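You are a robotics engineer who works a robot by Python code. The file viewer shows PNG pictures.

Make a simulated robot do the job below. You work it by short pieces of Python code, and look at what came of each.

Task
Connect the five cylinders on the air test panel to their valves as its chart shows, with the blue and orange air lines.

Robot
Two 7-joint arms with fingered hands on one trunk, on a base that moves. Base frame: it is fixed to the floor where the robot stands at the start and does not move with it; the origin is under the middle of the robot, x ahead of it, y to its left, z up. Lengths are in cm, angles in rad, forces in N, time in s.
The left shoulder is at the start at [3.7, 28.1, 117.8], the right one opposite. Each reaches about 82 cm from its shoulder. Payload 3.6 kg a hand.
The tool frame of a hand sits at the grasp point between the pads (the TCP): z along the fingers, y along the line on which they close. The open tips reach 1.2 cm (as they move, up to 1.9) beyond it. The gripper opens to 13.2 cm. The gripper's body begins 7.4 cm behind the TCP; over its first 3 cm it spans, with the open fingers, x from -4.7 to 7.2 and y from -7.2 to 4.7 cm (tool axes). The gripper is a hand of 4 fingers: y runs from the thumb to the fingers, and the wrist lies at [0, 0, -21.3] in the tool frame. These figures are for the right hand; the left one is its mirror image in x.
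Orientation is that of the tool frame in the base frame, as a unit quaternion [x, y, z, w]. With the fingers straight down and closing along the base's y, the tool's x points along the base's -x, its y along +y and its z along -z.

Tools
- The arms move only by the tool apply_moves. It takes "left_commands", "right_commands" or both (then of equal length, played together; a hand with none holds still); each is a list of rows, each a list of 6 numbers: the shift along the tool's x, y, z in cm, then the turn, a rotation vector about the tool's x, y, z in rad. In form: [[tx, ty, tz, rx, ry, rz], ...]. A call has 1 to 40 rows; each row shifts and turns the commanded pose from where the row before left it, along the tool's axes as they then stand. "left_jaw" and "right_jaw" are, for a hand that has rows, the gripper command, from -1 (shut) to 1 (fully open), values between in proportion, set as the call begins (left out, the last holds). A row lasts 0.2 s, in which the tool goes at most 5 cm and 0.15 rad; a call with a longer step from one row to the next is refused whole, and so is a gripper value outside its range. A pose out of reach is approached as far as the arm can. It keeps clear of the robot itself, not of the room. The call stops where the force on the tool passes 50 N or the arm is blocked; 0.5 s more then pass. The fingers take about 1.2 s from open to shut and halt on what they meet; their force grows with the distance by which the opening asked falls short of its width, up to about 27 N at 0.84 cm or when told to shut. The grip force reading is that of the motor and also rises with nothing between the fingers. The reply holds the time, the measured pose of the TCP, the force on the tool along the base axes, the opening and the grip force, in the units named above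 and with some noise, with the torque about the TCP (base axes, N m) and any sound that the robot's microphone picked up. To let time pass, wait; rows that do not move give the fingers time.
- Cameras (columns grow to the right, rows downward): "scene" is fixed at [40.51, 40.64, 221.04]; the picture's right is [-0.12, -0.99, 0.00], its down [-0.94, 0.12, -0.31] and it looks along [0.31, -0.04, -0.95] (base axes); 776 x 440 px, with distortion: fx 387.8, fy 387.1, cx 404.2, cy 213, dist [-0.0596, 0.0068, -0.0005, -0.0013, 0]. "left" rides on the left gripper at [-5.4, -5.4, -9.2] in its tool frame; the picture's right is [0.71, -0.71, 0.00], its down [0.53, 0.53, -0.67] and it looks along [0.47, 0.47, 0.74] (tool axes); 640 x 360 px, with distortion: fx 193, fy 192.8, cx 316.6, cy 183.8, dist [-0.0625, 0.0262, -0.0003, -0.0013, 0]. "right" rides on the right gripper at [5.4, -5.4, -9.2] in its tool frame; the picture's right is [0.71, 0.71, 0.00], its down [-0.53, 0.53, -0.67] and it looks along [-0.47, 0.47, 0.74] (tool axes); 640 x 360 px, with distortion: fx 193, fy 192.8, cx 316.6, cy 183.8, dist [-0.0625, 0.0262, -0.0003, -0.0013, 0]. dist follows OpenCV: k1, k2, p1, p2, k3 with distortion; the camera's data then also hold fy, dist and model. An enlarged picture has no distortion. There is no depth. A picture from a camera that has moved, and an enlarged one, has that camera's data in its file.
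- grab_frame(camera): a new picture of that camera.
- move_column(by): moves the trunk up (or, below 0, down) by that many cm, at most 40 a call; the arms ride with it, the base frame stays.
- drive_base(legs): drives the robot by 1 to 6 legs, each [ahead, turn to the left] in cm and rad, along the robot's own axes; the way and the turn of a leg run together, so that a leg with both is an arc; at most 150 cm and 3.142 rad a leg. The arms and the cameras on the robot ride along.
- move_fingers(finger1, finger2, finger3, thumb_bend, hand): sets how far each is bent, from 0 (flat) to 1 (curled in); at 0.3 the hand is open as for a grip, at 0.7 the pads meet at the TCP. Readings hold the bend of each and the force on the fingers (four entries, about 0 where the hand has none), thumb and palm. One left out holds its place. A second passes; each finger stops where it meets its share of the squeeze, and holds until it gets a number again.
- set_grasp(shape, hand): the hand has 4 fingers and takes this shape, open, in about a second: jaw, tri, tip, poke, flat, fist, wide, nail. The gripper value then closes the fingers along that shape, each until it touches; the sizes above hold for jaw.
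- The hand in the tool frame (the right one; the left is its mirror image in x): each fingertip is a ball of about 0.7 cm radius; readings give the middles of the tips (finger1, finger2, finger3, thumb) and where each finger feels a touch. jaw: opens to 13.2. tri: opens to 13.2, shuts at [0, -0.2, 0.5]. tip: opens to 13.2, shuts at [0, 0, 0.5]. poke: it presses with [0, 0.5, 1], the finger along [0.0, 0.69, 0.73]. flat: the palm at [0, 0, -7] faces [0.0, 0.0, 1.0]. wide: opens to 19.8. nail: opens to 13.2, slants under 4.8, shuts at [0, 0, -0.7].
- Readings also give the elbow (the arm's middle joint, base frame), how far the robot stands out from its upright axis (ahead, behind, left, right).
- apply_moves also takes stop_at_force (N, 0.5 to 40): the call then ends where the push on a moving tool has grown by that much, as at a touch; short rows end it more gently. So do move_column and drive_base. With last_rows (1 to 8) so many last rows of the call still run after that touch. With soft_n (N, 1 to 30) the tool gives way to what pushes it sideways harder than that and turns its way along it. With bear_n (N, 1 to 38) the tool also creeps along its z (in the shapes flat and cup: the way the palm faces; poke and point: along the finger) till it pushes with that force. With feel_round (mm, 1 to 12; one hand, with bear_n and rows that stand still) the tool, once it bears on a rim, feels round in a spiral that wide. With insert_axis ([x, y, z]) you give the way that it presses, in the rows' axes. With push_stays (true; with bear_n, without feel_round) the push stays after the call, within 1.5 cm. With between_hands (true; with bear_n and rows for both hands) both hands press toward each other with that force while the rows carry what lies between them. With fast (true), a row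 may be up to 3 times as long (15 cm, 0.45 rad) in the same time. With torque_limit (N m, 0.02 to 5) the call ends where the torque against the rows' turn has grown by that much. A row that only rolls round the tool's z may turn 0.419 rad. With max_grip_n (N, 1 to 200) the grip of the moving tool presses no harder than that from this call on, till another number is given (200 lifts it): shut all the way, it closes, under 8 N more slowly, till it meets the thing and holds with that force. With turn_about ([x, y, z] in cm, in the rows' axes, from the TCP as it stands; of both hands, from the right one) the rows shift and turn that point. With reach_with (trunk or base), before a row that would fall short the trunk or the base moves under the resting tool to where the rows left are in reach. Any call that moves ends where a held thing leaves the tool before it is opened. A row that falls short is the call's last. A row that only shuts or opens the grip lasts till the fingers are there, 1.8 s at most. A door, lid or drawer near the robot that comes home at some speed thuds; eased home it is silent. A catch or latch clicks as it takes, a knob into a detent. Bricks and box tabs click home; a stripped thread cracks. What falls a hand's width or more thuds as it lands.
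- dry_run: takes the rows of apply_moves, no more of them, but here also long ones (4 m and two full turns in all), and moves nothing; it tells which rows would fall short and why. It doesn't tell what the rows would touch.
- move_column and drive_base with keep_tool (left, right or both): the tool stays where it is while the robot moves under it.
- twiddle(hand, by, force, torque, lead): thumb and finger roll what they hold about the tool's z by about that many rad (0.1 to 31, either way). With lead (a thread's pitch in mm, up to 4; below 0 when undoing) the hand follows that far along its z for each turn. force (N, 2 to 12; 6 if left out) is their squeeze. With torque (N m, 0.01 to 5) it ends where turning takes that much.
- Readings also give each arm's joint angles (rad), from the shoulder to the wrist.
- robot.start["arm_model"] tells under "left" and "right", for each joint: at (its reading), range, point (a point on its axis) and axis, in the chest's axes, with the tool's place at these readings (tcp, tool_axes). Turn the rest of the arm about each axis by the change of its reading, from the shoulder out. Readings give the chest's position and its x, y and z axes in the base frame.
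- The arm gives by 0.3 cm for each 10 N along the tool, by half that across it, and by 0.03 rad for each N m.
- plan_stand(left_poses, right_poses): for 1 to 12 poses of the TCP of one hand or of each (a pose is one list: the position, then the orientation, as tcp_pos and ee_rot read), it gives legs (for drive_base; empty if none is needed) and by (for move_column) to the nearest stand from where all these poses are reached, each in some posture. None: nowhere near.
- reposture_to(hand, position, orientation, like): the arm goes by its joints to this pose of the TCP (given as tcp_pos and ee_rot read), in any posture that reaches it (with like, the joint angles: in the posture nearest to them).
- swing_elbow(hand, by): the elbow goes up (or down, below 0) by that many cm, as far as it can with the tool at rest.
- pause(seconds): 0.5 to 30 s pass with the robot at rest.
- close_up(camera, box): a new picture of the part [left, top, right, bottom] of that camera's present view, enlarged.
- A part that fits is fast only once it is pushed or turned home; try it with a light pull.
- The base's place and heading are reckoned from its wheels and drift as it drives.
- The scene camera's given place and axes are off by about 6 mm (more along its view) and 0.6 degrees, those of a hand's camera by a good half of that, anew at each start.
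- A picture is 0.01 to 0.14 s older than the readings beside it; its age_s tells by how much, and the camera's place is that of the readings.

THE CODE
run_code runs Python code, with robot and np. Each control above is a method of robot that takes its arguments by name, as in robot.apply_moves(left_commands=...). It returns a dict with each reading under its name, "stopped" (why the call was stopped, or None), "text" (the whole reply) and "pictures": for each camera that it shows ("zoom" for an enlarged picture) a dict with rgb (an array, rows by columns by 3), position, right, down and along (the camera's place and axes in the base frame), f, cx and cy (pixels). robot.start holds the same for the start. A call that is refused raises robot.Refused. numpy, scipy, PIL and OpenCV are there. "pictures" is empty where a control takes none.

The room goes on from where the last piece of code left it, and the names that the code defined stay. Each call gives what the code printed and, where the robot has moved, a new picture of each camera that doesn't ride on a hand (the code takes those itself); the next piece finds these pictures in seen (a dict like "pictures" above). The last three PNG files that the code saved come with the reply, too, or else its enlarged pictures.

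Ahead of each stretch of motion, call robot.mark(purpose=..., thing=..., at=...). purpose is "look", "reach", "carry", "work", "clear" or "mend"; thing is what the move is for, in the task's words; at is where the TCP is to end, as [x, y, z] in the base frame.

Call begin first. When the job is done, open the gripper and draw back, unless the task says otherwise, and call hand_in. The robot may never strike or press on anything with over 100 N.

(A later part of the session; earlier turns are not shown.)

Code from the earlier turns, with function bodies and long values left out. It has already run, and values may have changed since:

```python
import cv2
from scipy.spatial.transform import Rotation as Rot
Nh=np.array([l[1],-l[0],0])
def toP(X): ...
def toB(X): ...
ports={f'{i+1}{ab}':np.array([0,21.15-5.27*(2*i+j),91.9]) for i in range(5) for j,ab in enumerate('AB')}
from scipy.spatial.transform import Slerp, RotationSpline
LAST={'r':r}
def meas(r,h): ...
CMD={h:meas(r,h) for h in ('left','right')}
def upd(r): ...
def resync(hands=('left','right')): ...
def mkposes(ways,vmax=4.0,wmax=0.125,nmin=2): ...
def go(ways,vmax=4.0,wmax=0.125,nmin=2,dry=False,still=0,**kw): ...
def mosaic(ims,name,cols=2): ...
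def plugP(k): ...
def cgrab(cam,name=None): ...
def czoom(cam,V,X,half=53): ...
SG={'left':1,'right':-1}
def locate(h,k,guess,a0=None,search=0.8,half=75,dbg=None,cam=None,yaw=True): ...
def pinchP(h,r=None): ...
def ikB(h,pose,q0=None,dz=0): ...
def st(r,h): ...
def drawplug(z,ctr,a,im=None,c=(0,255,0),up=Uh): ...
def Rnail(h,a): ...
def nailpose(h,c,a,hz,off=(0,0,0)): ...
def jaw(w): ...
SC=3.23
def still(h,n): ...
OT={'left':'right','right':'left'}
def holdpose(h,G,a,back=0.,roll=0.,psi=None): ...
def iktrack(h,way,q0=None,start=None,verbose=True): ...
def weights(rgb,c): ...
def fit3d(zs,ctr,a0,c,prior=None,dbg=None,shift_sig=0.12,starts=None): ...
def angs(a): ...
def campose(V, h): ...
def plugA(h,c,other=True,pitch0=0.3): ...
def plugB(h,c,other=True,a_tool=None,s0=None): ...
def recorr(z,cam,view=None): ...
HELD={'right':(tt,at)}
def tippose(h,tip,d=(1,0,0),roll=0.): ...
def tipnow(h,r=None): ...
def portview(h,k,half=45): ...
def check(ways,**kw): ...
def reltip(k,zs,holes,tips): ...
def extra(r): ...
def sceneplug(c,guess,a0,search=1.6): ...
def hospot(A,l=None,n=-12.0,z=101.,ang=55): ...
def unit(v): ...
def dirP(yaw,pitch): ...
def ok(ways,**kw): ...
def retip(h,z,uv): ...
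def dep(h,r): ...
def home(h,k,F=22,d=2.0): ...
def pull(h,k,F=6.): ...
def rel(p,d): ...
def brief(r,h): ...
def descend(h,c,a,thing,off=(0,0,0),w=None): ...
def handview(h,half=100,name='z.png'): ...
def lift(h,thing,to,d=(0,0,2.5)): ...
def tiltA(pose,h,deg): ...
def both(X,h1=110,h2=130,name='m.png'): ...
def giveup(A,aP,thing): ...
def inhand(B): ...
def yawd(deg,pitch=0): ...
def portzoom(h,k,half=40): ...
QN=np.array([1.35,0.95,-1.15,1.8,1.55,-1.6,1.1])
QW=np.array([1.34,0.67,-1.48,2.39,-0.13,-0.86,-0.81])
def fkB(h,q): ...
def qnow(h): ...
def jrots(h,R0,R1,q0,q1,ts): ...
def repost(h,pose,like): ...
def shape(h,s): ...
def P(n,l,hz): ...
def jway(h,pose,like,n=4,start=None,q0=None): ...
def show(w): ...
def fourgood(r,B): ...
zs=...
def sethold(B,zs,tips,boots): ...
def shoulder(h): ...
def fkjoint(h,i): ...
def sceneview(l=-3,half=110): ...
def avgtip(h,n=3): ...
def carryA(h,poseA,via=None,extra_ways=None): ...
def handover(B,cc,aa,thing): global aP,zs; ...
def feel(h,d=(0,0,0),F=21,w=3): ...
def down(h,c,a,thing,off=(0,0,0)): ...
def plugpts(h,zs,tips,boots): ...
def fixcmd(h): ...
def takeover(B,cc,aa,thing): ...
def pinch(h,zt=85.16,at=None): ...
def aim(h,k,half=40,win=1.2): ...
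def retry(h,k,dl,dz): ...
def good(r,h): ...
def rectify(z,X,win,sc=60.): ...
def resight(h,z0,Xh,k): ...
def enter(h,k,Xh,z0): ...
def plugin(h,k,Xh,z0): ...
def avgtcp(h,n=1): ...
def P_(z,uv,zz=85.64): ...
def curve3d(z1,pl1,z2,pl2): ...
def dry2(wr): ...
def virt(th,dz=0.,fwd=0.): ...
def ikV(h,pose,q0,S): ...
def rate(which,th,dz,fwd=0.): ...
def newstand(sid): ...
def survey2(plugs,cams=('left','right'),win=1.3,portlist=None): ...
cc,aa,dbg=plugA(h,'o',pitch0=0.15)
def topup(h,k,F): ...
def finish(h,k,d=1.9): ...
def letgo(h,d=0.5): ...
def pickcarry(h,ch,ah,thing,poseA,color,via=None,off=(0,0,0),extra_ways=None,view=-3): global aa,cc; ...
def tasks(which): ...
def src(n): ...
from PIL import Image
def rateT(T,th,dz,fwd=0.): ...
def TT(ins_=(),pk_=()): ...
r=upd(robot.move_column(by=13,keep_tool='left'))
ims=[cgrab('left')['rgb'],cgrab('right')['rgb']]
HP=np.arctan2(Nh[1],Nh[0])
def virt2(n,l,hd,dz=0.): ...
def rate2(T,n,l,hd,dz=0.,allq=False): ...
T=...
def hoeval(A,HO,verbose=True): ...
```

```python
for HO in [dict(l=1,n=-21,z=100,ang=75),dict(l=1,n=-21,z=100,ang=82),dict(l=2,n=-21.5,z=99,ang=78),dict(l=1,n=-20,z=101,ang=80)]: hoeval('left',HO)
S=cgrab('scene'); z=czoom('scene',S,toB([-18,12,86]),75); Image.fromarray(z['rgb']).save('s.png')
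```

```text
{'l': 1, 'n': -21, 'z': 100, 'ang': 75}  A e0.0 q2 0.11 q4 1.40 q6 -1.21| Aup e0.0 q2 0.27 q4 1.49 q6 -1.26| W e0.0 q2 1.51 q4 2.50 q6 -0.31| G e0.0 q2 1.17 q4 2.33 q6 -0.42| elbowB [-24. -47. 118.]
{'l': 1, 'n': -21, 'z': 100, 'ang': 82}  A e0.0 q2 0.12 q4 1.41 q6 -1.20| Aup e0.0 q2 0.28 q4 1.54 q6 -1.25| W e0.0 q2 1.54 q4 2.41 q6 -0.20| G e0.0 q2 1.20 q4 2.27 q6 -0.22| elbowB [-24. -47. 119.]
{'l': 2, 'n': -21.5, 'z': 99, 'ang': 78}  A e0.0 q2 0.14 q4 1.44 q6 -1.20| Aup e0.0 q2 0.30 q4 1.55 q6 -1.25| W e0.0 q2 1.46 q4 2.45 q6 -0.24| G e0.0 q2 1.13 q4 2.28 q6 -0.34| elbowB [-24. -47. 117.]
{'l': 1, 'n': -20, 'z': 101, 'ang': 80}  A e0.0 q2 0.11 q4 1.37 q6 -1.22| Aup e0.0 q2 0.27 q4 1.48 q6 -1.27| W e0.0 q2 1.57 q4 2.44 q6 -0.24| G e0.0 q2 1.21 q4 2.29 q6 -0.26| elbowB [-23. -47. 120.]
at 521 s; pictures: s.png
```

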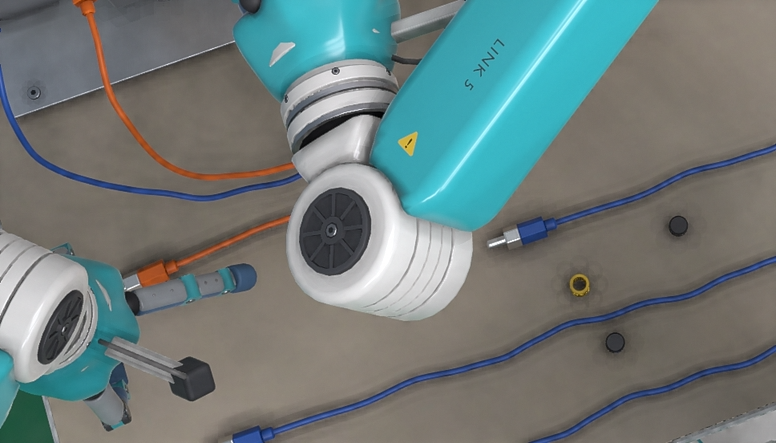

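```python
HO=dict(l=1,n=-21,z=100.5,ang=80)
poseA,G,pW=hoeval('left',HO)
c7=plugP((7,'L')); hov=nailpose('left',c7,[0,1,0],4.5,off=(-0.3,0.5,0))
sl=Slerp([0,1],Rot.from_matrix([CMD['left'][1],hov[1]]))
wl=[(toB([-22.5,29.5,95]),sl(0.2).as_matrix()),(toB([-25,19,96.5]),sl(0.6).as_matrix()),(toB([-24,8,94]),sl(0.9).as_matrix()),hov]
sr=Slerp([0,1],Rot.from_matrix([CMD['right'][1],pW[1]]))
print(toP(pW[0]))
wr=[(toB([-9,3,117]),sr(0.35).as_matrix()),(toB([-15,-5,113]),sr(0.7).as_matrix()),(toB([-21,-8.5,107.5]),sr(0.93).as_matrix()),pW]
ways={'left':wl,'right':wr}
print(check(ways)); iktrack('right',wr); iktrack('left',wl)
def armgap(ways,**kw):
    out,rows=mkposes(ways,**kw); n=len(next(iter(out.values()))); best=[]
    for i in range(n):
        S={}
        for h in ('left','right'):
            p,R=out[h][i] if h in out else CMD[h]
            S[h]=[(p+R@np.array(x),rad) for x,rad in (([0,0,-2],3),([0,0,-9],5.5),([0,0,-15],4.5),([0,0,-21.3],6),([-5.4*SG[h],-5.4,-9.2],2))]
        best.append(min(np.linalg.norm(a[0]-b[0])-a[1]-b[1] for a in S['left'] for b in S['right']))
    return np.round(best,1)
print(armgap(ways))
```

```text
{'l': 1, 'n': -21, 'z': 100.5, 'ang': 80}  A e0.0 q2 0.12 q4 1.42 q6 -1.21| Aup e0.0 q2 0.28 q4 1.52 q6 -1.26| W e0.0 q2 1.55 q4 2.45 q6 -0.24| G e0.0 q2 1.20 q4 2.31 q6 -0.28| elbowB [-24. -47. 119.]
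[-22.9   -9.8  104.34]
right hand would fall short: row 7, 8, 9, 10, 11, 12, 13 (row 7: joint 4 at its end (1 is at the shoulder); short by 1.9 cm and 0.087 rad; another posture of the arm reaches the last pose; with reach_with the robot looks for a place from which the rows are in reach)
right err 0.00 min|q6| 1.66 [ 1.62  0.84 -1.81  2.41  0.11 -1.66 -0.3 ] elbow [-12.85 -27.53 136.06]
right err 2.03 min|q6| 1.09 [ 1.82  1.16 -2.57  2.51 -0.82 -1.09  0.05] elbow [-16.45 -37.42 141.49]
right err 1.49 min|q6| 0.79 [ 1.58  1.37 -2.57  2.51 -1.3  -0.79  0.04] elbow [-19.22 -44.37 137.26]
right err 0.01 min|q6| 0.77 [ 1.48  1.35 -2.57  2.43 -1.51 -0.77  0.13] elbow [-18.92 -44.51 135.24]
left err 0.00 min|q6| 1.31 [ 1.18  0.75 -1.4   1.7   1.33 -1.33  0.89] elbow [-43.07  48.44 123.76]
left err 0.00 min|q6| 1.35 [ 1.24  0.55 -1.41  1.82  1.29 -1.42  1.17] elbow [-39.15  43.72 123.  ]
left err 0.00 min|q6| 1.42 [ 1.26  0.22 -1.44  1.58  1.24 -1.42  1.26] elbow [-35.33  34.12 120.52]
left err 0.00 min|q6| 1.35 [ 1.22  0.06 -1.49  1.33  1.2  -1.35  1.18] elbow [-35.33  29.48 118.21]
[12.1 13.7 15.6 17.5 19.4 20.9 21.2 20.5 19.2 17.4 14.7 12.  10.   8.8  8.4]
at 521 s; pictures: scene
```

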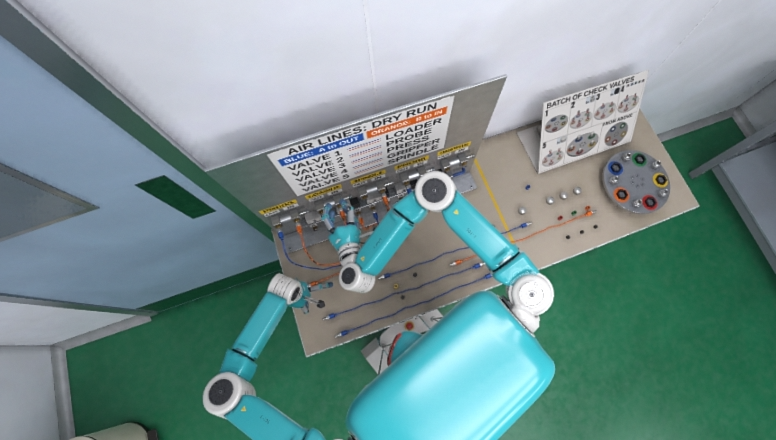

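```python
def bywrist(W,R): return (toB(W)+R@np.array([0,0,21.3]),R)
print(toP(pW[0]-pW[1]@np.array([0,0,21.3])),toP(shoulder('right')) if np.linalg.norm(shoulder('right'))>0 else 0, shoulder('right'))
wr=[bywrist([-26,-2,117.5],sr(0.3).as_matrix()),bywrist([-24.3,-16,114.5],sr(0.66).as_matrix()),bywrist([-25,-25,113],sr(0.9).as_matrix()),pW]
print([toP(w[0]).round(1) for w in wr])
ways={'left':wl,'right':wr}
print(check(ways)); iktrack('right',wr); print(armgap(ways))
```

```text
[-26.38 -29.51 111.63] [-139.7   -40.96  131.67] [-43.82 -25.76 131.67]
[array([ -7.1,   6. , 111.9]), array([-11.8,  -0. , 108. ]), array([-18.7,  -5.9, 105.9]), array([-22.9,  -9.8, 104.3])]
every row is in reach
right err 0.00 min|q6| 1.68 [ 1.55  0.66 -1.86  2.18  0.08 -1.68 -0.23] elbow [-12.62 -22.86 132.47]
right err 0.01 min|q6| 1.16 [ 1.52  1.02 -2.19  2.39 -0.54 -1.16 -0.18] elbow [-13.8  -34.47 134.17]
right err 0.01 min|q6| 0.82 [ 1.48  1.28 -2.39  2.44 -1.14 -0.82 -0.03] elbow [-17.39 -42.36 134.88]
right err 0.01 min|q6| 0.74 [ 1.44  1.38 -2.52  2.43 -1.52 -0.74  0.12] elbow [-19.42 -45.24 134.91]
[11.7 12.7 14.2 15.9 17.3 17.7 17.5 16.7 14.8 12.   9.3  8.   8.3  8.4]
at 521 s; pictures: scene
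```

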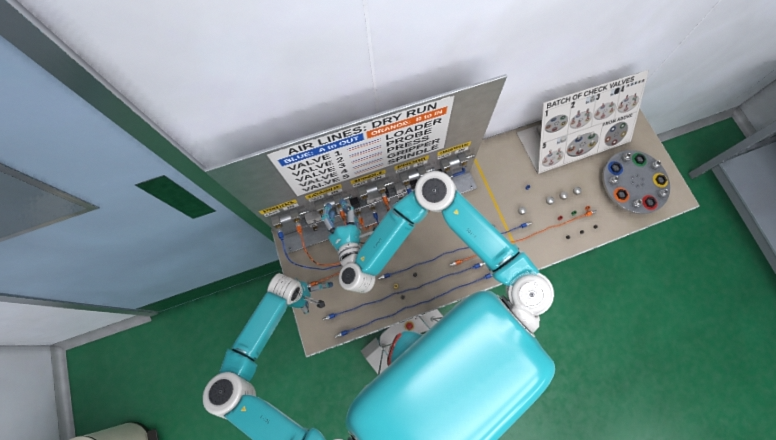

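```python
robot.mark(purpose='reach',thing='blue air line (left plug, for valve 4 A)',at=[float(x) for x in hov[0]])
r=go(ways,left_jaw=jaw(2.3),right_jaw=jaw(4.8)); brief(r,'left'); brief(r,'right'); print(extra(r)); print(qnow('right'),qnow('left'))
dbg=[]; res=locate('left',7,c7,a0=[0,1,0],dbg=dbg); print(res, c7)
mosaic([dbg[0],cgrab('left')['rgb'],cgrab('right')['rgb'],sceneview(-3)],'m.png')
```

```text
left TCP [-22.19   4.68  89.35] F [ 0.44 -0.31  0.6 ] ff [0.0, 0.1, 0.0, 0.0, 0.0, 0.0] tips [ 0.04  1.82 -0.69] [ 0.   -1.89 -0.63] side -9.63 9.59 [] 
right TCP [-22.9  -10.06 104.43] F [ 0.1  -0.02 -0.1 ] ff [0.0, 0.0, 0.0, 0.0, 0.1, 0.0] tips [0.02 3.   0.64] [ 0.   -2.98  0.47] side 3.09 -3.07 [] 
[]
[ 1.21  1.52 -2.2   2.46 -1.54 -0.55  0.12] [ 1.23  0.06 -1.49  1.35  1.2  -1.35  1.19]
(array([-22.14,   3.05,  85.64]), array([0.02, 1.  , 0.  ]), 0.92) [-21.98   2.95  85.64]
at 525 s; pictures: scene, m.png
```

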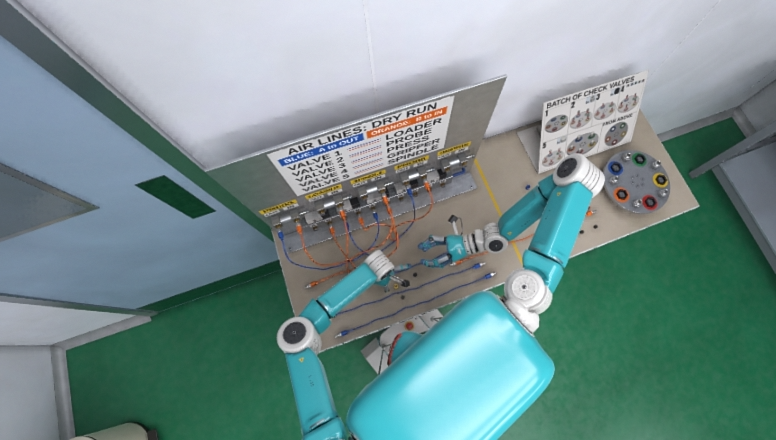

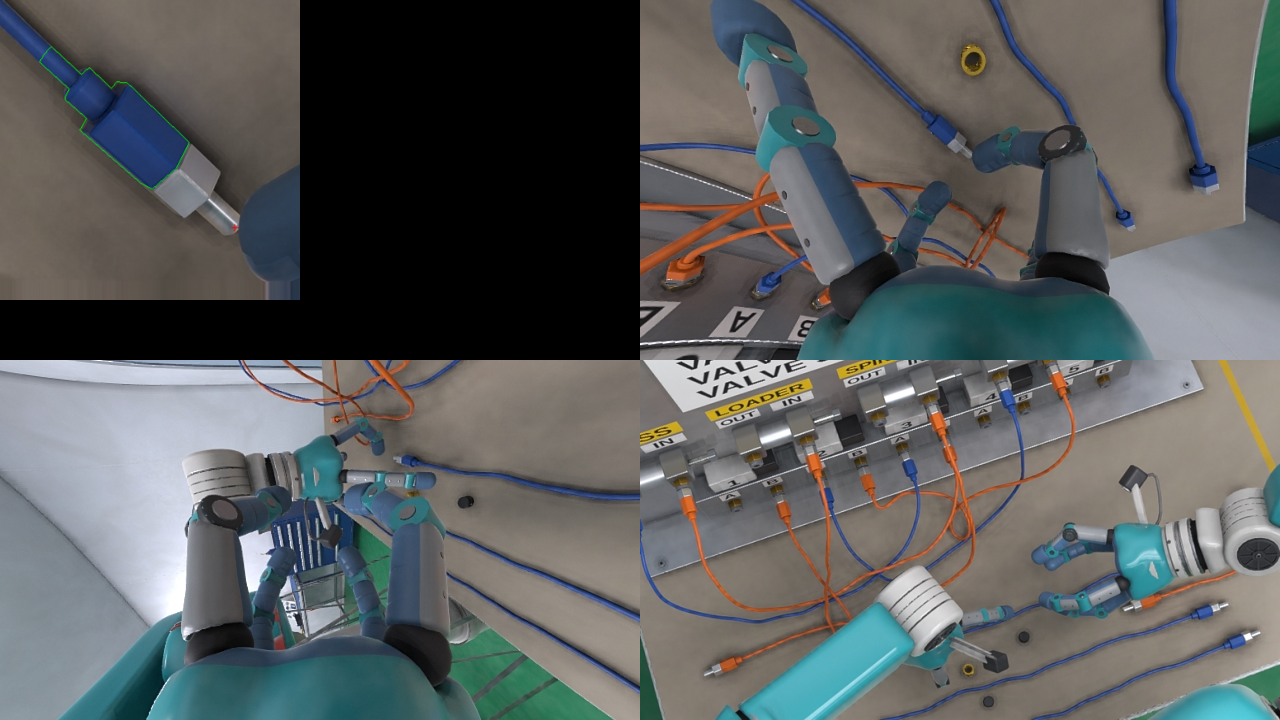

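```python
ch,ah,_=res
done=pickcarry('left',ch,ah,'blue air line (left plug, for valve 4 A)',poseA,'b',view=-10); print(done)
```

```text
left TCP [-22.26   4.33  85.32] F [0.34 0.13 0.6 ] ff [0.0, 0.0, 0.0, 0.0, 0.1, 0.1] tips [ 0.04  1.82 -0.69] [ 0.   -1.89 -0.63] side -9.63 9.59 [] 
tcp [-22.24   4.33  85.39] move [ 0.13  0.   -0.23]
left TCP [-22.01   4.38  85.29] F [-0.81  0.49  3.1 ] ff [0.1, 4.9, 2.0, 0.1, 4.8, 0.0] tips [-0.01  1.19 -0.66] [-0.05 -1.23 -0.68] side -9.33 8.91 [] 
[None, [-0.09, 0.79, -0.66], [8.96, 0.01, 0.23], [0.01, -0.66, -0.52]]
left TCP [-22.07   4.27  87.68] F [-0.14 -0.17  0.  ] ff [0.1, 4.7, 0.0, 0.1, 4.8, 0.0] tips [-0.01  1.19 -0.66] [-0.05 -1.23 -0.68] side -8.1 8.35 [] 
[None, [0.04, 0.82, -0.57], None, [0.02, -0.72, -0.51]]
left TCP [-20.98   0.84 100.5 ] F [-0.03  0.31 -0.3 ] ff [0.0, 4.7, 0.0, 0.0, 4.6, 0.1] tips [-0.01  1.19 -0.66] [-0.05 -1.23 -0.68] side -7.94 7.91 [] 
A-held: centre [-21.22  -0.31 101.21] yaw/pitch [81.99 -1.  ] q 4.68 shift [0.06 0.04] pinch at s=2.09
True
at 532 s; pictures: scene, m.png
```

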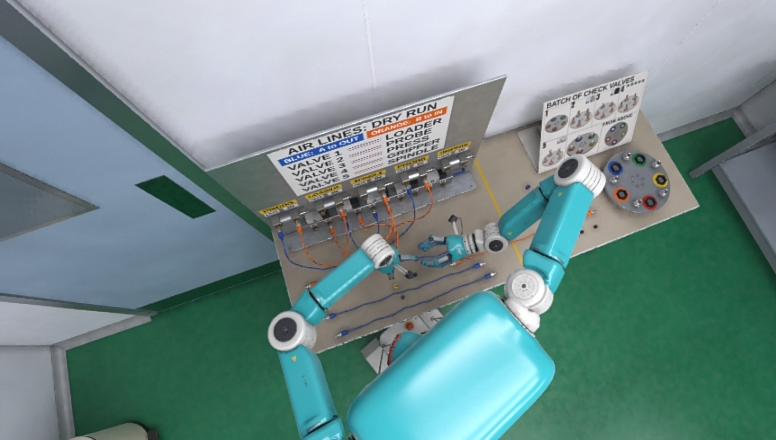

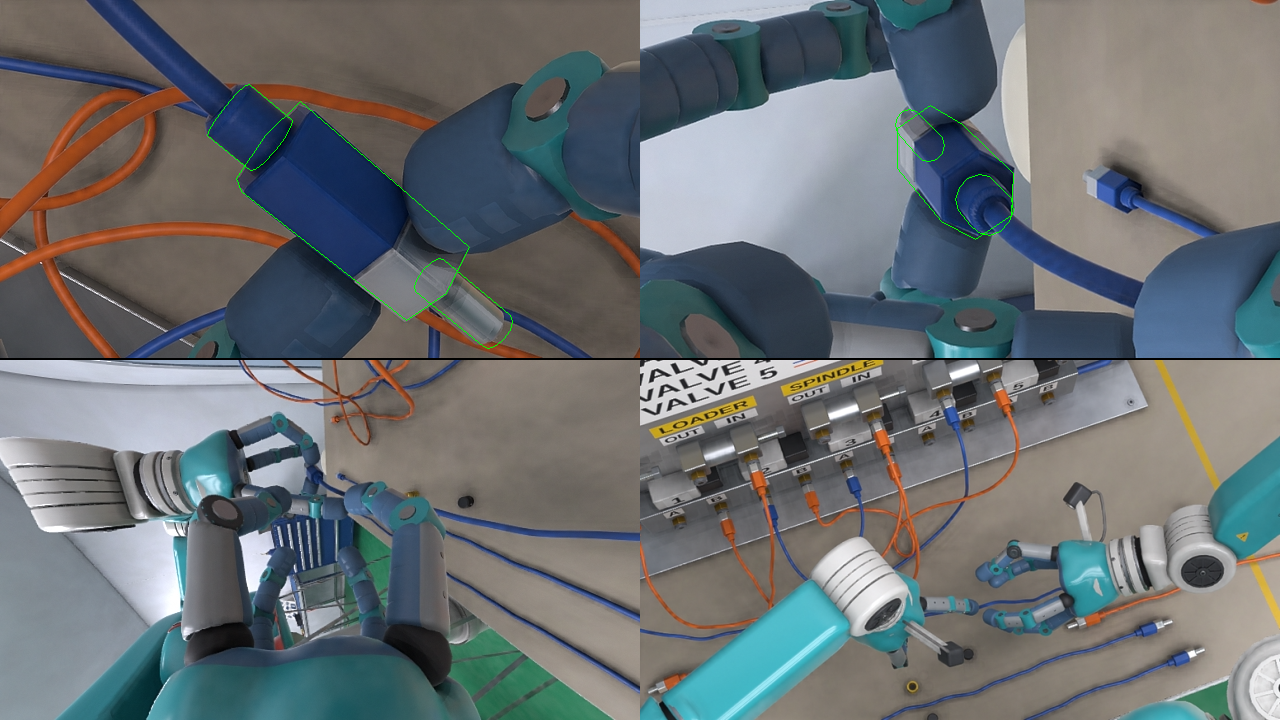

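```python
S0=cgrab('scene'); zS=czoom('scene',S0,toB([-9,-10,95]),60); Image.fromarray(zS['rgb']).save('s.png')
print(handover('right',cc,aa,'blue air line (plug for valve 4 A)'))
```

```text
pre-grasp error [ 0.1  -0.31  0.01]
right TCP [-21.35  -0.87 101.49] F [-0.5   0.52  0.3 ] ff [0.1, 0.0, 0.0, 0.0, 0.0, 0.0] tips [-0.04  2.27  0.4 ] [-0.02 -2.36  0.5 ] side 2.29 -2.27 [] 
left TCP [-20.99   0.87 100.46] F [-0.19 -0.37  0.5 ] ff [0.0, 4.8, 0.0, 0.1, 4.7, 0.0] tips [-0.01  1.19 -0.66] [-0.05 -1.23 -0.68] side -7.94 7.91 [] 
right TCP [-21.36  -0.84 101.5 ] F [-0.3  1.4  0.1] ff [13.1, 11.9, 9.0, 0.0, 9.7, 0.1] tips [0.01 1.09 0.38] [ 0.01 -0.98  0.45] side 1.4 -0.77 [] 
left TCP [-21.     0.84 100.45] F [ 1.05 -1.68 -0.6 ] ff [0.0, 3.8, 0.0, 0.0, 3.5, 0.1] tips [ 0.    1.2  -0.54] [-0.03 -1.11 -0.73] side -7.94 7.91 [] 
[[1.4, 0.02, 0.47], [0.01, 1.09, 0.38], [-0.77, -0.01, 0.39], [0.01, -0.98, 0.45]]
right TCP [-21.35  -0.88 101.49] F [0.15 1.09 0.6 ] ff [15.5, 13.8, 9.7, 0.0, 11.9, 0.0] tips [-0.04  1.05  0.43] [ 0.01 -0.98  0.45] side 1.4 -0.77 [] 
left TCP [-20.59   4.85 107.48] F [ 0.9 -0.1 -0.1] ff [0.0, 0.1, 0.0, 0.0, 0.0, 0.0] tips [ 0.02  2.05 -0.55] [-0.01 -2.02 -0.68] side -9.52 9.6 [] 
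True
at 538 s; pictures: scene, s.png, m.png
```

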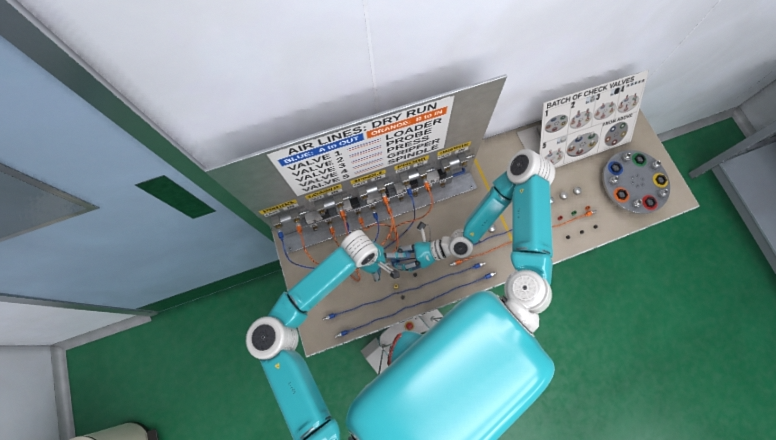

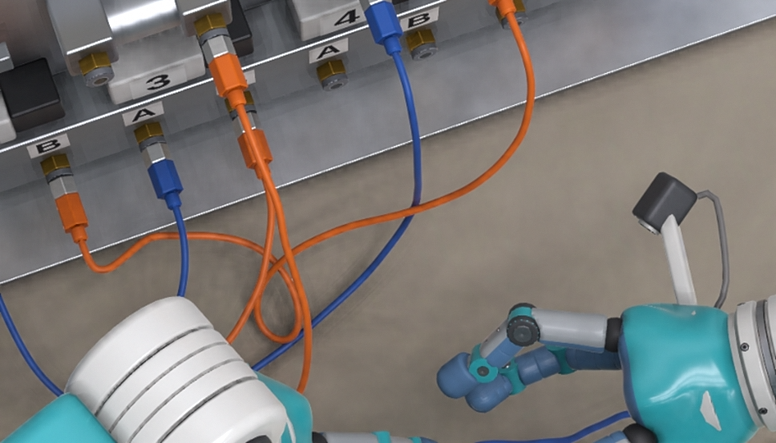

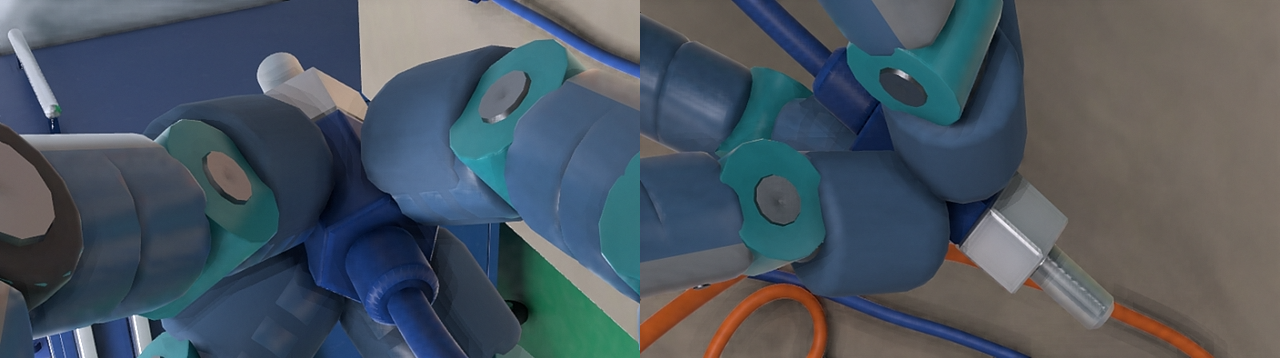

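```python
ims=sethold('right',zs,[(278,73),(457,313)],[(407,296),(189,63)]); print(HELD['right'])
VL=cgrab('left'); VR=cgrab('right')
mosaic(ims+[VL['rgb'],VR['rgb']],'m.png')
zL=czoom('left',VL,toB([-10,-10,96]),110); Image.fromarray(zL['rgb']).save('z.png')
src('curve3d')
```

```text
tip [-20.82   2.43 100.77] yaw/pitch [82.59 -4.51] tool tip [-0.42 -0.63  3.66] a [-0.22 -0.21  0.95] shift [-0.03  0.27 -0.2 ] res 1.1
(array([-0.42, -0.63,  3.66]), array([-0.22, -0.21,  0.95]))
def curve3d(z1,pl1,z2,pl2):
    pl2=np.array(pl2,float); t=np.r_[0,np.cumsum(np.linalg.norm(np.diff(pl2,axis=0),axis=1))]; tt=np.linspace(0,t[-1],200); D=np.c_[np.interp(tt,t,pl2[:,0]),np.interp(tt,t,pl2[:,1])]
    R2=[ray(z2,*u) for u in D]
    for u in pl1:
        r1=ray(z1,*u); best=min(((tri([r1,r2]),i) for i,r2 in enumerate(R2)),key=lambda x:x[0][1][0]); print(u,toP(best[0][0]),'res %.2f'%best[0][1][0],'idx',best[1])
at 538 s; pictures: m.png, z.png
```

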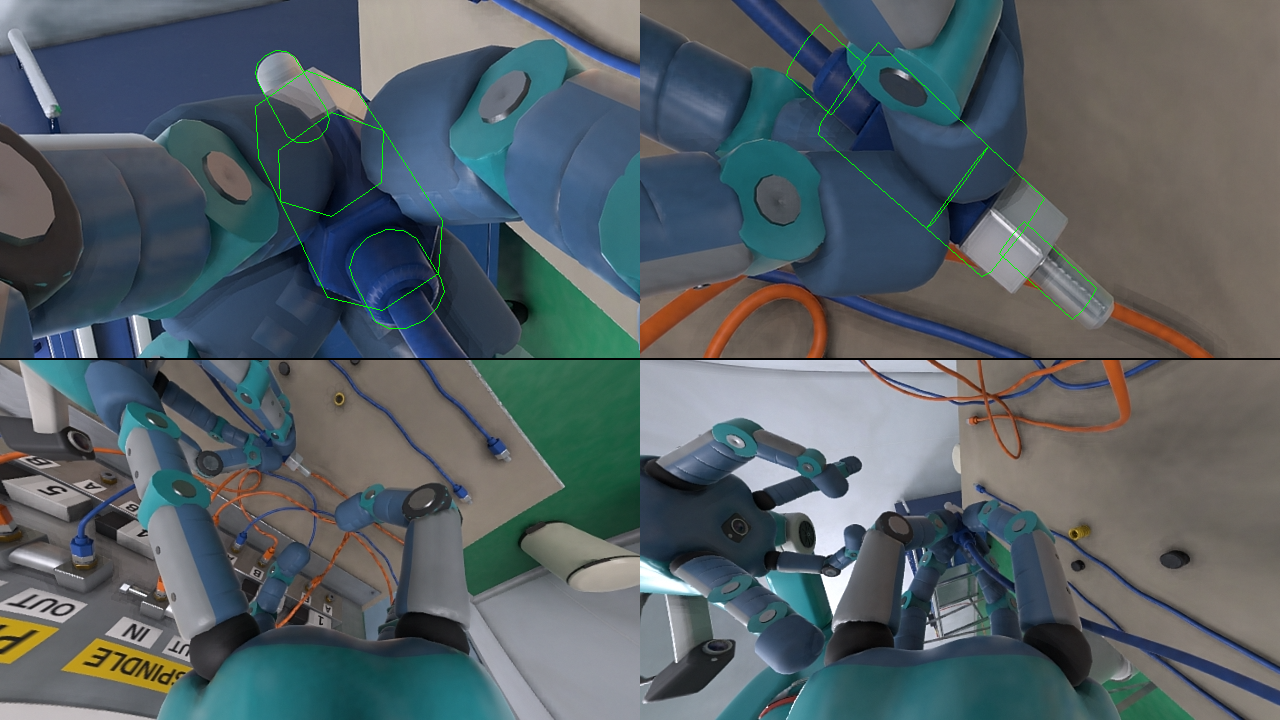

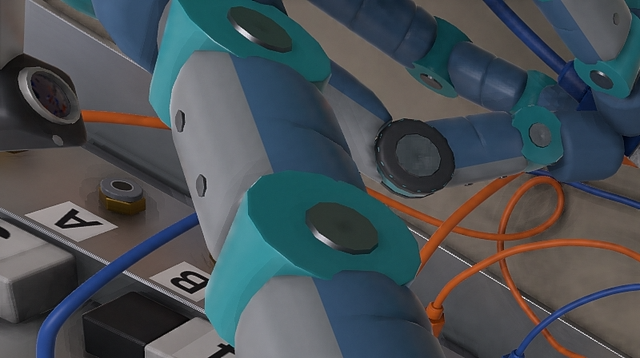

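```python
print('blue'); curve3d(zL,[(52,320),(85,285),(140,250),(195,220),(570,178),(630,193)],zS,[(395,50),(408,100),(417,150),(416,205),(395,245),(350,290),(310,330),(255,368),(215,385)])
print('orange'); curve3d(zL,[(85,117),(125,118),(165,122),(372,194),(430,222),(490,237),(540,230)],zS,[(512,20),(528,70),(527,125),(495,170),(440,200),(380,220),(320,238),(285,258),(262,290),(262,325)])
for uv in [(417,150),(416,205),(395,245),(350,290),(528,70),(527,125),(495,170),(440,200),(380,220),(320,238)]:
    print(uv,[P_(zS,uv,zz).round(1) for zz in (88,94,100)])
```

```text
blue
(52, 320) [-15.92  -5.34 110.69] res 0.00 idx 125
(85, 285) [ -6.74 -12.15 103.2 ] res 0.01 idx 33
(140, 250) [-14.43  -6.96 107.3 ] res 0.00 idx 111
(195, 220) [-13.52  -7.79 104.82] res 0.00 idx 105
(570, 178) [-11.12  -3.04  84.09] res 0.01 idx 166
(630, 193) [-10.5    0.27  79.01] res 0.00 idx 195
orange
(85, 117) [ -9.46 -15.74  99.07] res 0.01 idx 70
(125, 118) [ -5.18 -19.69  93.21] res 0.01 idx 39
(165, 122) [ -8.84 -15.46  96.38] res 0.00 idx 76
(372, 194) [-8.02 -9.68 92.14] res 0.00 idx 127
(430, 222) [-7.55 -7.26 90.9 ] res 0.02 idx 147
(490, 237) [-7.62 -4.67 89.16] res 0.01 idx 169
(540, 230) [-11.15  -2.22  91.41] res 0.09 idx 199
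(417, 150) [array([ -3.8, -14. ,  88. ]), array([ -5.6, -13.1,  94. ]), array([ -7.4, -12.3, 100. ])]
(416, 205) [array([ -6.8, -12.8,  88. ]), array([ -8.4, -12. ,  94. ]), array([-10.1, -11.2, 100. ])]
(395, 245) [array([ -8.5, -10.9,  88. ]), array([-10.1, -10.2,  94. ]), array([-11.7,  -9.5, 100. ])]
(350, 290) [array([-10.1,  -7.7,  88. ]), array([-11.6,  -7.1,  94. ]), array([-13.1,  -6.6, 100. ])]
(528, 70) [array([ -1.5, -21.6,  88. ]), array([ -3.4, -20.4,  94. ]), array([ -5.3, -19.2, 100. ])]
(527, 125) [array([ -4.5, -20.3,  88. ]), array([ -6.3, -19.2,  94. ]), array([ -8. , -18.1, 100. ])]
(495, 170) [array([ -6.4, -17.7,  88. ]), array([ -8. , -16.7,  94. ]), array([ -9.7, -15.7, 100. ])]
(440, 200) [array([ -7. , -14.2,  88. ]), array([ -8.6, -13.3,  94. ]), array([-10.3, -12.5, 100. ])]
(380, 220) [array([ -6.9, -10.6,  88. ]), array([-8.6, -9.9, 94. ]), array([-10.2,  -9.2, 100. ])]
(320, 238) [array([-6.7, -7.2, 88. ]), array([-8.4, -6.6, 94. ]), array([-10.1,  -6.1, 100. ])]
at 538 s; pictures: none, as the robot has not moved
```

```python
h='right'
wr=[tippose(h,[-20,-4,99.5],yawd(66,-2)),tippose(h,[-17.5,-12,96.5],yawd(44,0)),tippose(h,[-13,-16.5,92.8],yawd(20,0))]
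c5=np.array([-16.1,28.01,85.64]); a5=unit([-0.07,1,0]); hov=nailpose('left',c5,a5,5.5,off=(-2.2,0.3,0))
sl=Slerp([0,1],Rot.from_matrix([CMD['left'][1],hov[1]]))
wl=[(toB([-22,14,105]),sl(0.35).as_matrix()),(toB([-21.5,25,98.5]),sl(0.8).as_matrix()),hov]
ways={'left':wl,'right':wr}
ok(ways,vmax=3.2); iktrack(h,wr); print(armgap(ways))
fin=tippose(h,ports['4A']+[1.3,0,0])
robot.mark(purpose='carry',thing='blue air line to valve 4 A',at=[float(x) for x in fin[0]])
r=go(ways,vmax=3.2,left_jaw=jaw(2.3)); brief(r,'right'); brief(r,'left'); print(extra(r),qnow(h))
VR=cgrab('right'); S=cgrab('scene')
zR=czoom('right',VR,toB([-6,-11,94]),150)
mosaic([VR['rgb'],zR['rgb'],cgrab('left')['rgb'],sceneview(-20)],'m.png')
```

```text
right err 0.00 min|q6| 0.71 [ 1.04  1.24 -2.15  2.42 -1.1  -0.92 -0.27] elbow [-18.95 -44.63 126.13]
right err 0.00 min|q6| 1.02 [ 0.78  1.23 -2.12  2.37 -1.13 -1.31 -0.25] elbow [-21.92 -46.86 121.64]
right err 0.00 min|q6| 1.40 [ 0.63  1.06 -1.94  2.25 -0.88 -1.63 -0.24] elbow [-22.84 -44.73 116.  ]
[ 6.7 10.9 16.3 21.8 26.3 30.4 33.1 35.3 36.9 37.1 37. ]
right TCP [-16.56 -17.67  93.28] F [-0.32  0.38 -0.3 ] ff [15.4, 14.0, 11.4, 0.0, 12.6, 0.0] tips [-0.04  1.05  0.43] [ 0.   -0.9   0.45] side 1.43 -0.55 [] 
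left TCP [-18.37  29.4   90.31] F [ 0.05 -0.22 -0.6 ] ff [0.0, 0.0, 0.0, 0.0, 0.1, 0.1] tips [-0.02  1.84 -0.68] [-0.01 -1.77 -0.74] side -9.52 9.2 [] 
[] [ 0.64  1.06 -1.95  2.25 -0.89 -1.63 -0.23]
at 542 s; pictures: scene, m.png
```

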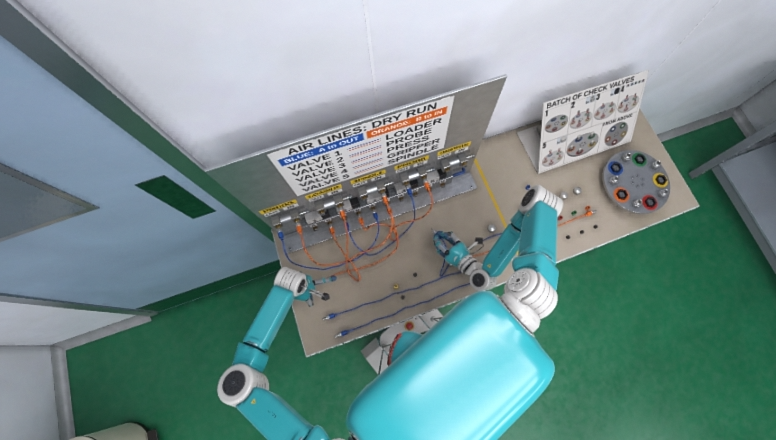

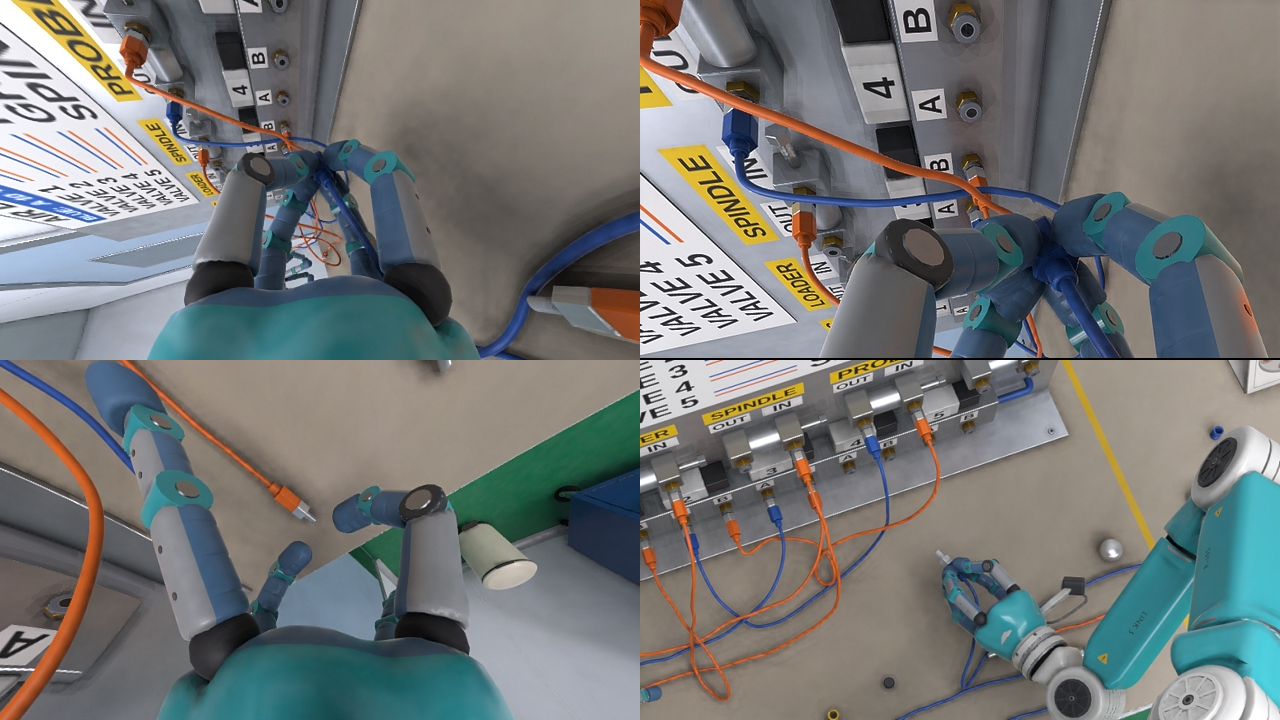

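```python
Vh=cgrab('right'); p,R=campose(Vh,'right'); ctr=p+R@np.array([-0.1,-0.1,1.4]); z1=czoom('right',Vh,ctr,55)
tt,at=HELD['right']; i1=drawplug(z1,p+R@(tt-at*SC),R@at)
S=cgrab('scene'); z2=czoom('scene',S,ctr,53); i2=drawplug(z2,p+R@(tt-at*SC),R@at)
z3=czoom('scene',S,toB([-25,-20,86]),53)
mosaic([z1['rgb'],i1,cv2.resize(i2,(640,360)),cv2.resize(z3['rgb'],(640,360))],'m.png'); print(LAST['r']['right_fingertips'],LAST['r']['right_touch'])
print('blue'); curve3d(zR,[(110,180),(170,200),(250,202),(330,192),(390,198),(418,208)],zS,[(395,50),(408,100),(417,150),(416,205),(395,245),(350,290),(310,330),(255,368),(215,385)])
print('orange'); curve3d(zR,[(30,75),(100,103),(170,135),(250,165),(320,183),(350,208)],zS,[(512,20),(528,70),(527,125),(495,170),(440,200),(380,220),(320,238),(285,258),(262,290),(262,325)])
```

```text
[[1.43, -0.03, 0.5], [-0.04, 1.05, 0.43], [-0.55, -0.01, 0.3], [0.0, -0.9, 0.45]] [[1.11, 0.03, 0.53], [0.12, 0.73, 0.45], [-0.21, -0.11, 0.36], [0.17, -0.55, 0.42]]
blue
(110, 180) [ -5.03 -12.31 104.15] res 0.02 idx 15
(170, 200) [ -6.89 -12.27 101.5 ] res 0.01 idx 39
(250, 202) [ -7.71 -12.21  97.86] res 0.01 idx 56
(330, 192) [ -7.9  -12.23  93.85] res 0.00 idx 68
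(390, 198) [ -8.38 -11.52  90.64] res 0.02 idx 83
(418, 208) [ -8.81 -10.8   89.04] res 0.00 idx 93
orange
(30, 75) [ -6.23 -18.48 103.65] res 0.00 idx 21
(100, 103) [ -7.57 -18.13 101.62] res 0.01 idx 38
(170, 135) [ -8.52 -17.28  99.72] res 0.00 idx 54
(250, 165) [ -9.   -15.81  97.24] res 0.01 idx 72
(320, 183) [ -8.63 -13.78  94.42] res 0.00 idx 92
(350, 208) [ -8.26 -11.11  92.87] res 0.00 idx 115
at 542 s; pictures: m.png
```

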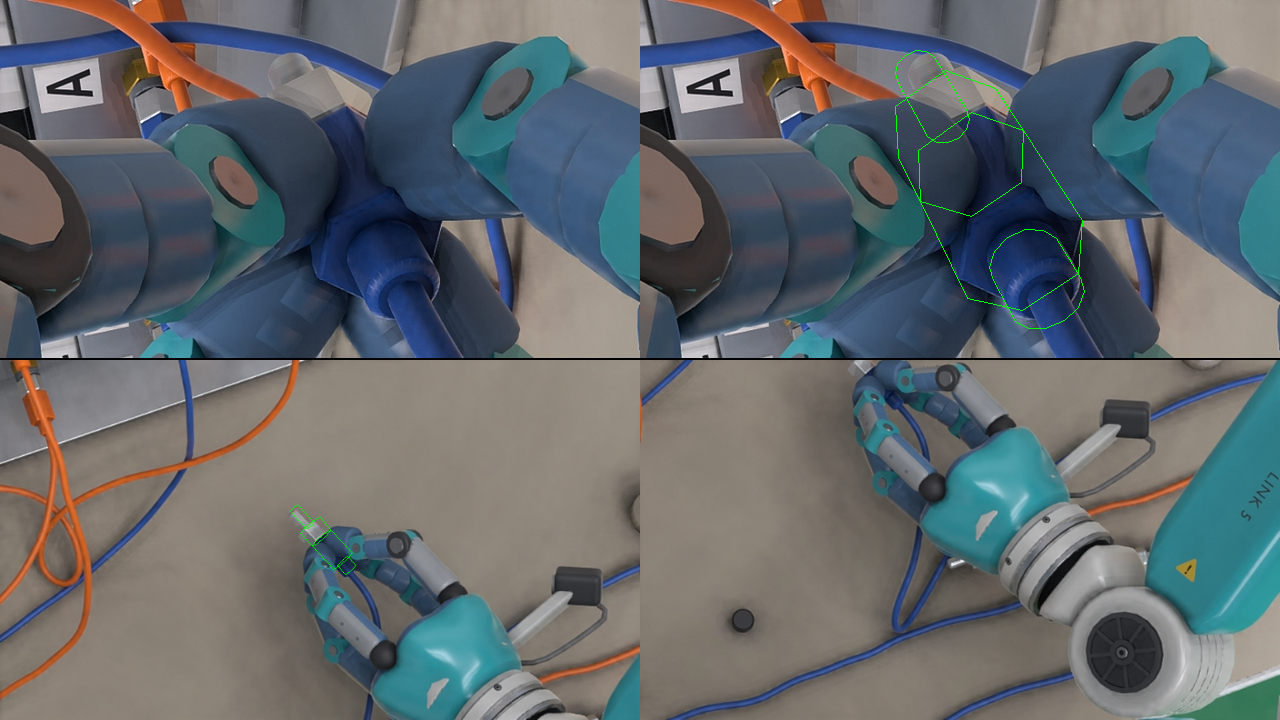

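```python
retip('right',z1,(290,74))
k='4A'; wr=[tippose(h,[-8,-15.8,91.5],yawd(14,0)),tippose(h,[-3.4,-14.6,91.5],yawd(8,0)),tippose(h,ports[k]+[-2,0,0],yawd(0,0))]
ok({h:wr+[tippose(h,ports[k]+[2.5,0,0])]},vmax=1.6)
r=go({h:wr},vmax=1.6); brief(r,h); print(extra(r),qnow(h))
Xh,Tp,z,im,d=aim(h,k); print(Xh-ports[k],Tp)
mosaic([z['rgb'],im,cgrab(h)['rgb'],sceneview(-15,70)],'m.png')
```

```text
tip moved by [-0.09  0.02 -0.17]
right TCP [ -5.54 -10.39  92.46] F [-0.07 -1.21  0.5 ] ff [15.5, 14.2, 11.9, 0.0, 12.6, 0.0] tips [-0.04  1.05  0.43] [ 0.   -0.9   0.45] side 1.43 -0.55 [] 
[] [ 0.73  0.73 -1.62  1.89 -0.46 -1.76 -0.29]
hole - nominal [ 0.    0.11 -0.01] sd [0. 0. 0.] score 0.63 tip - hole [-2.08 -0.2  -0.02] model tip px [358. 236.]
[ 0.    0.11 -0.01] [ -2.08 -10.63  92.02]
at 545 s; pictures: scene, m.png
```

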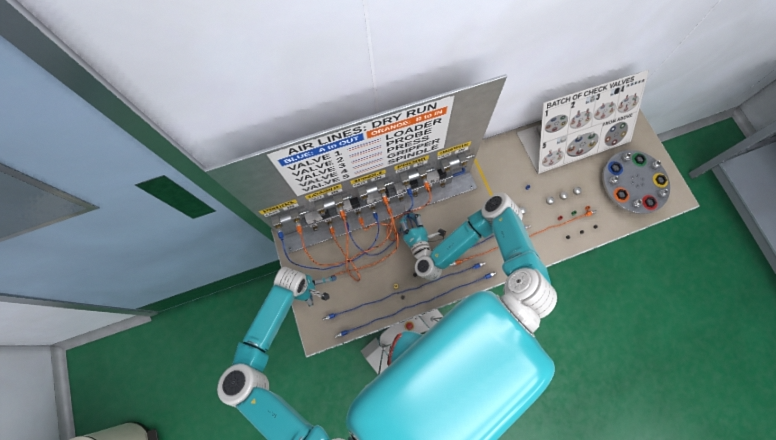

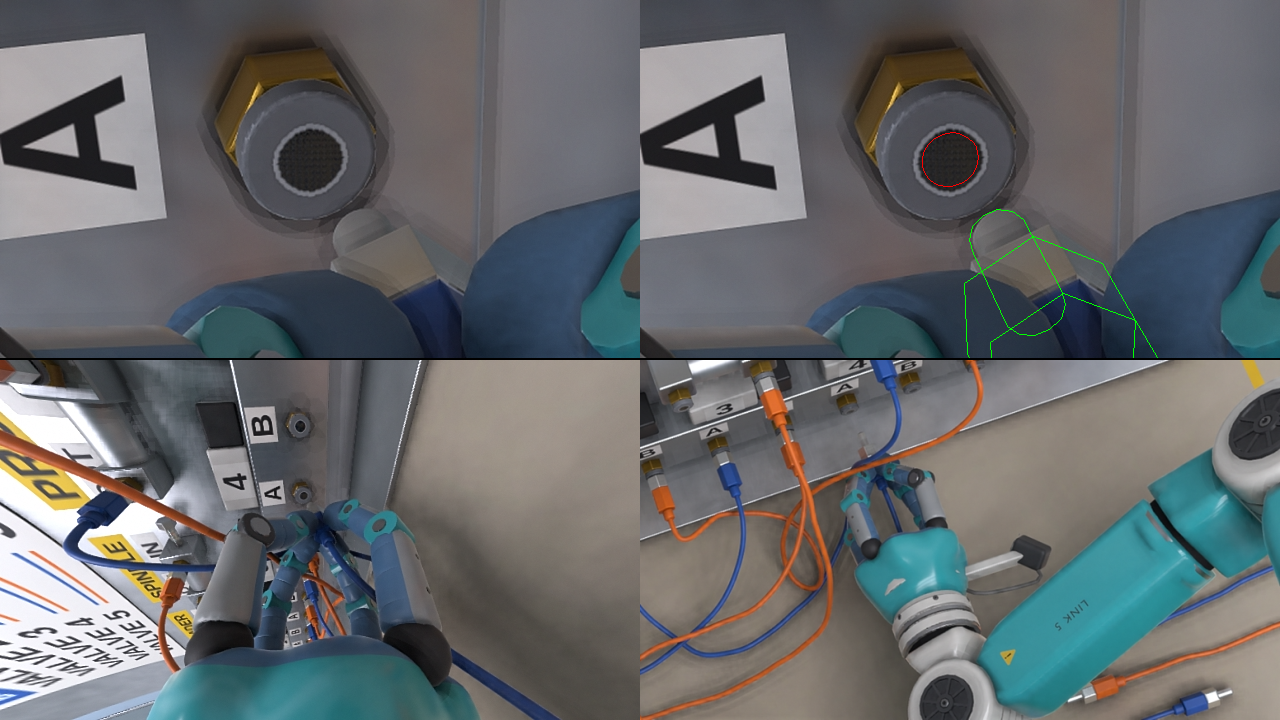

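```python
retip(h,z,(362,238)); done,ims=plugin(h,k,Xh,z); print(done); mosaic(ims+[cgrab(h)['rgb'],sceneview(-15,70)],'m.png')
```

```text
tip moved by [-0.02  0.02 -0.03]
tip-mouth [-0.53 -0.02 -0.09] F [-0.51 -0.91  0.9 ] stop None []
resight [ 0.   -0.22  0.03] score 0.93 err [-0.37  0.05 -0.02]
tip-mouth [0.73 0.05 0.1 ] F [-5.47 -0.6   0.  ] stop None []
tip-mouth [ 1.48 -0.06 -0.08] F [-19.76  -0.74   2.4 ] stop None ['heard: snap']
tip-mouth [ 1.3  -0.11  0.08] F [ 5.    0.81 -0.5 ] stop None []
DONE ['1B', '2A', '2B', '3A', '3B', '4A', 'LOADER_IN', 'PRESS_IN', 'PRESS_OUT', 'PROBE_IN', 'PROBE_OUT', 'SPINDLE_IN']
True
at 551 s; pictures: scene, m.png
```

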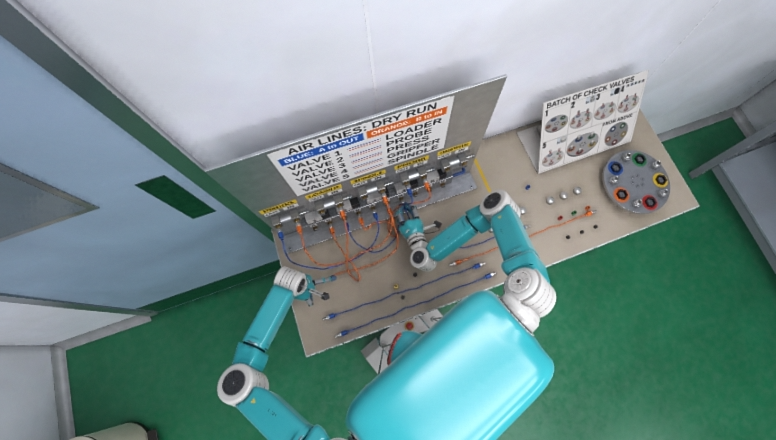

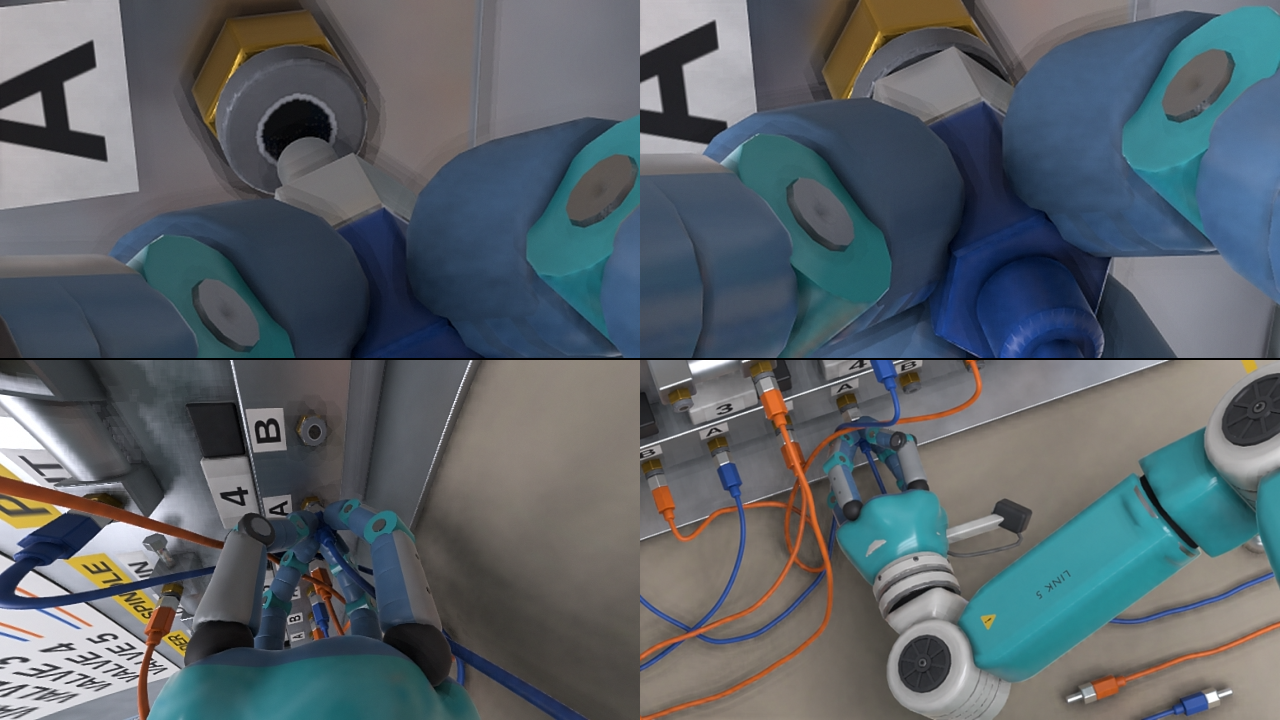

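```python
def backout(h,thing,ds=([-2.6,0,0.6],[-6,0,1.5],[-10,0,3.0]),F=4.5):
    base=rel(CMD[h],[0.5,0,0]); w=[rel(base,d) for d in ds]; ok({h:w},vmax=1.5)
    robot.mark(purpose='clear',thing=thing,at=[float(x) for x in w[-1][0]])
    r=letgo(h); brief(r,h)
    r=go({h:w},vmax=1.5,stop_at_force=F); brief(r,h); print(extra(r)); return r
r=backout('right','blue air line in valve 4 A',ds=([-2.6,0,0.6],[-6,-0.5,1.5],[-10,-1,3.0]))
mosaic([cgrab(h)['rgb'],sceneview(-15,70)],'m.png')
```

```text
right TCP [ -2.21 -10.22  92.46] F [-0.2   0.04 -0.4 ] ff [0.0, 0.1, 0.0, 0.1, 0.0, 0.0] tips [0.07 2.58 0.46] [-0.03 -2.56  0.49] side 2.54 -3.21 [] 
right TCP [-12.25 -11.3   95.63] F [0.23 0.56 0.  ] ff [0.0, 0.1, 0.0, 0.1, 0.1, 0.0] tips [0.07 2.58 0.46] [-0.03 -2.56  0.49] side 2.54 -2.4 [] 
[]
at 556 s; pictures: scene, m.png
```

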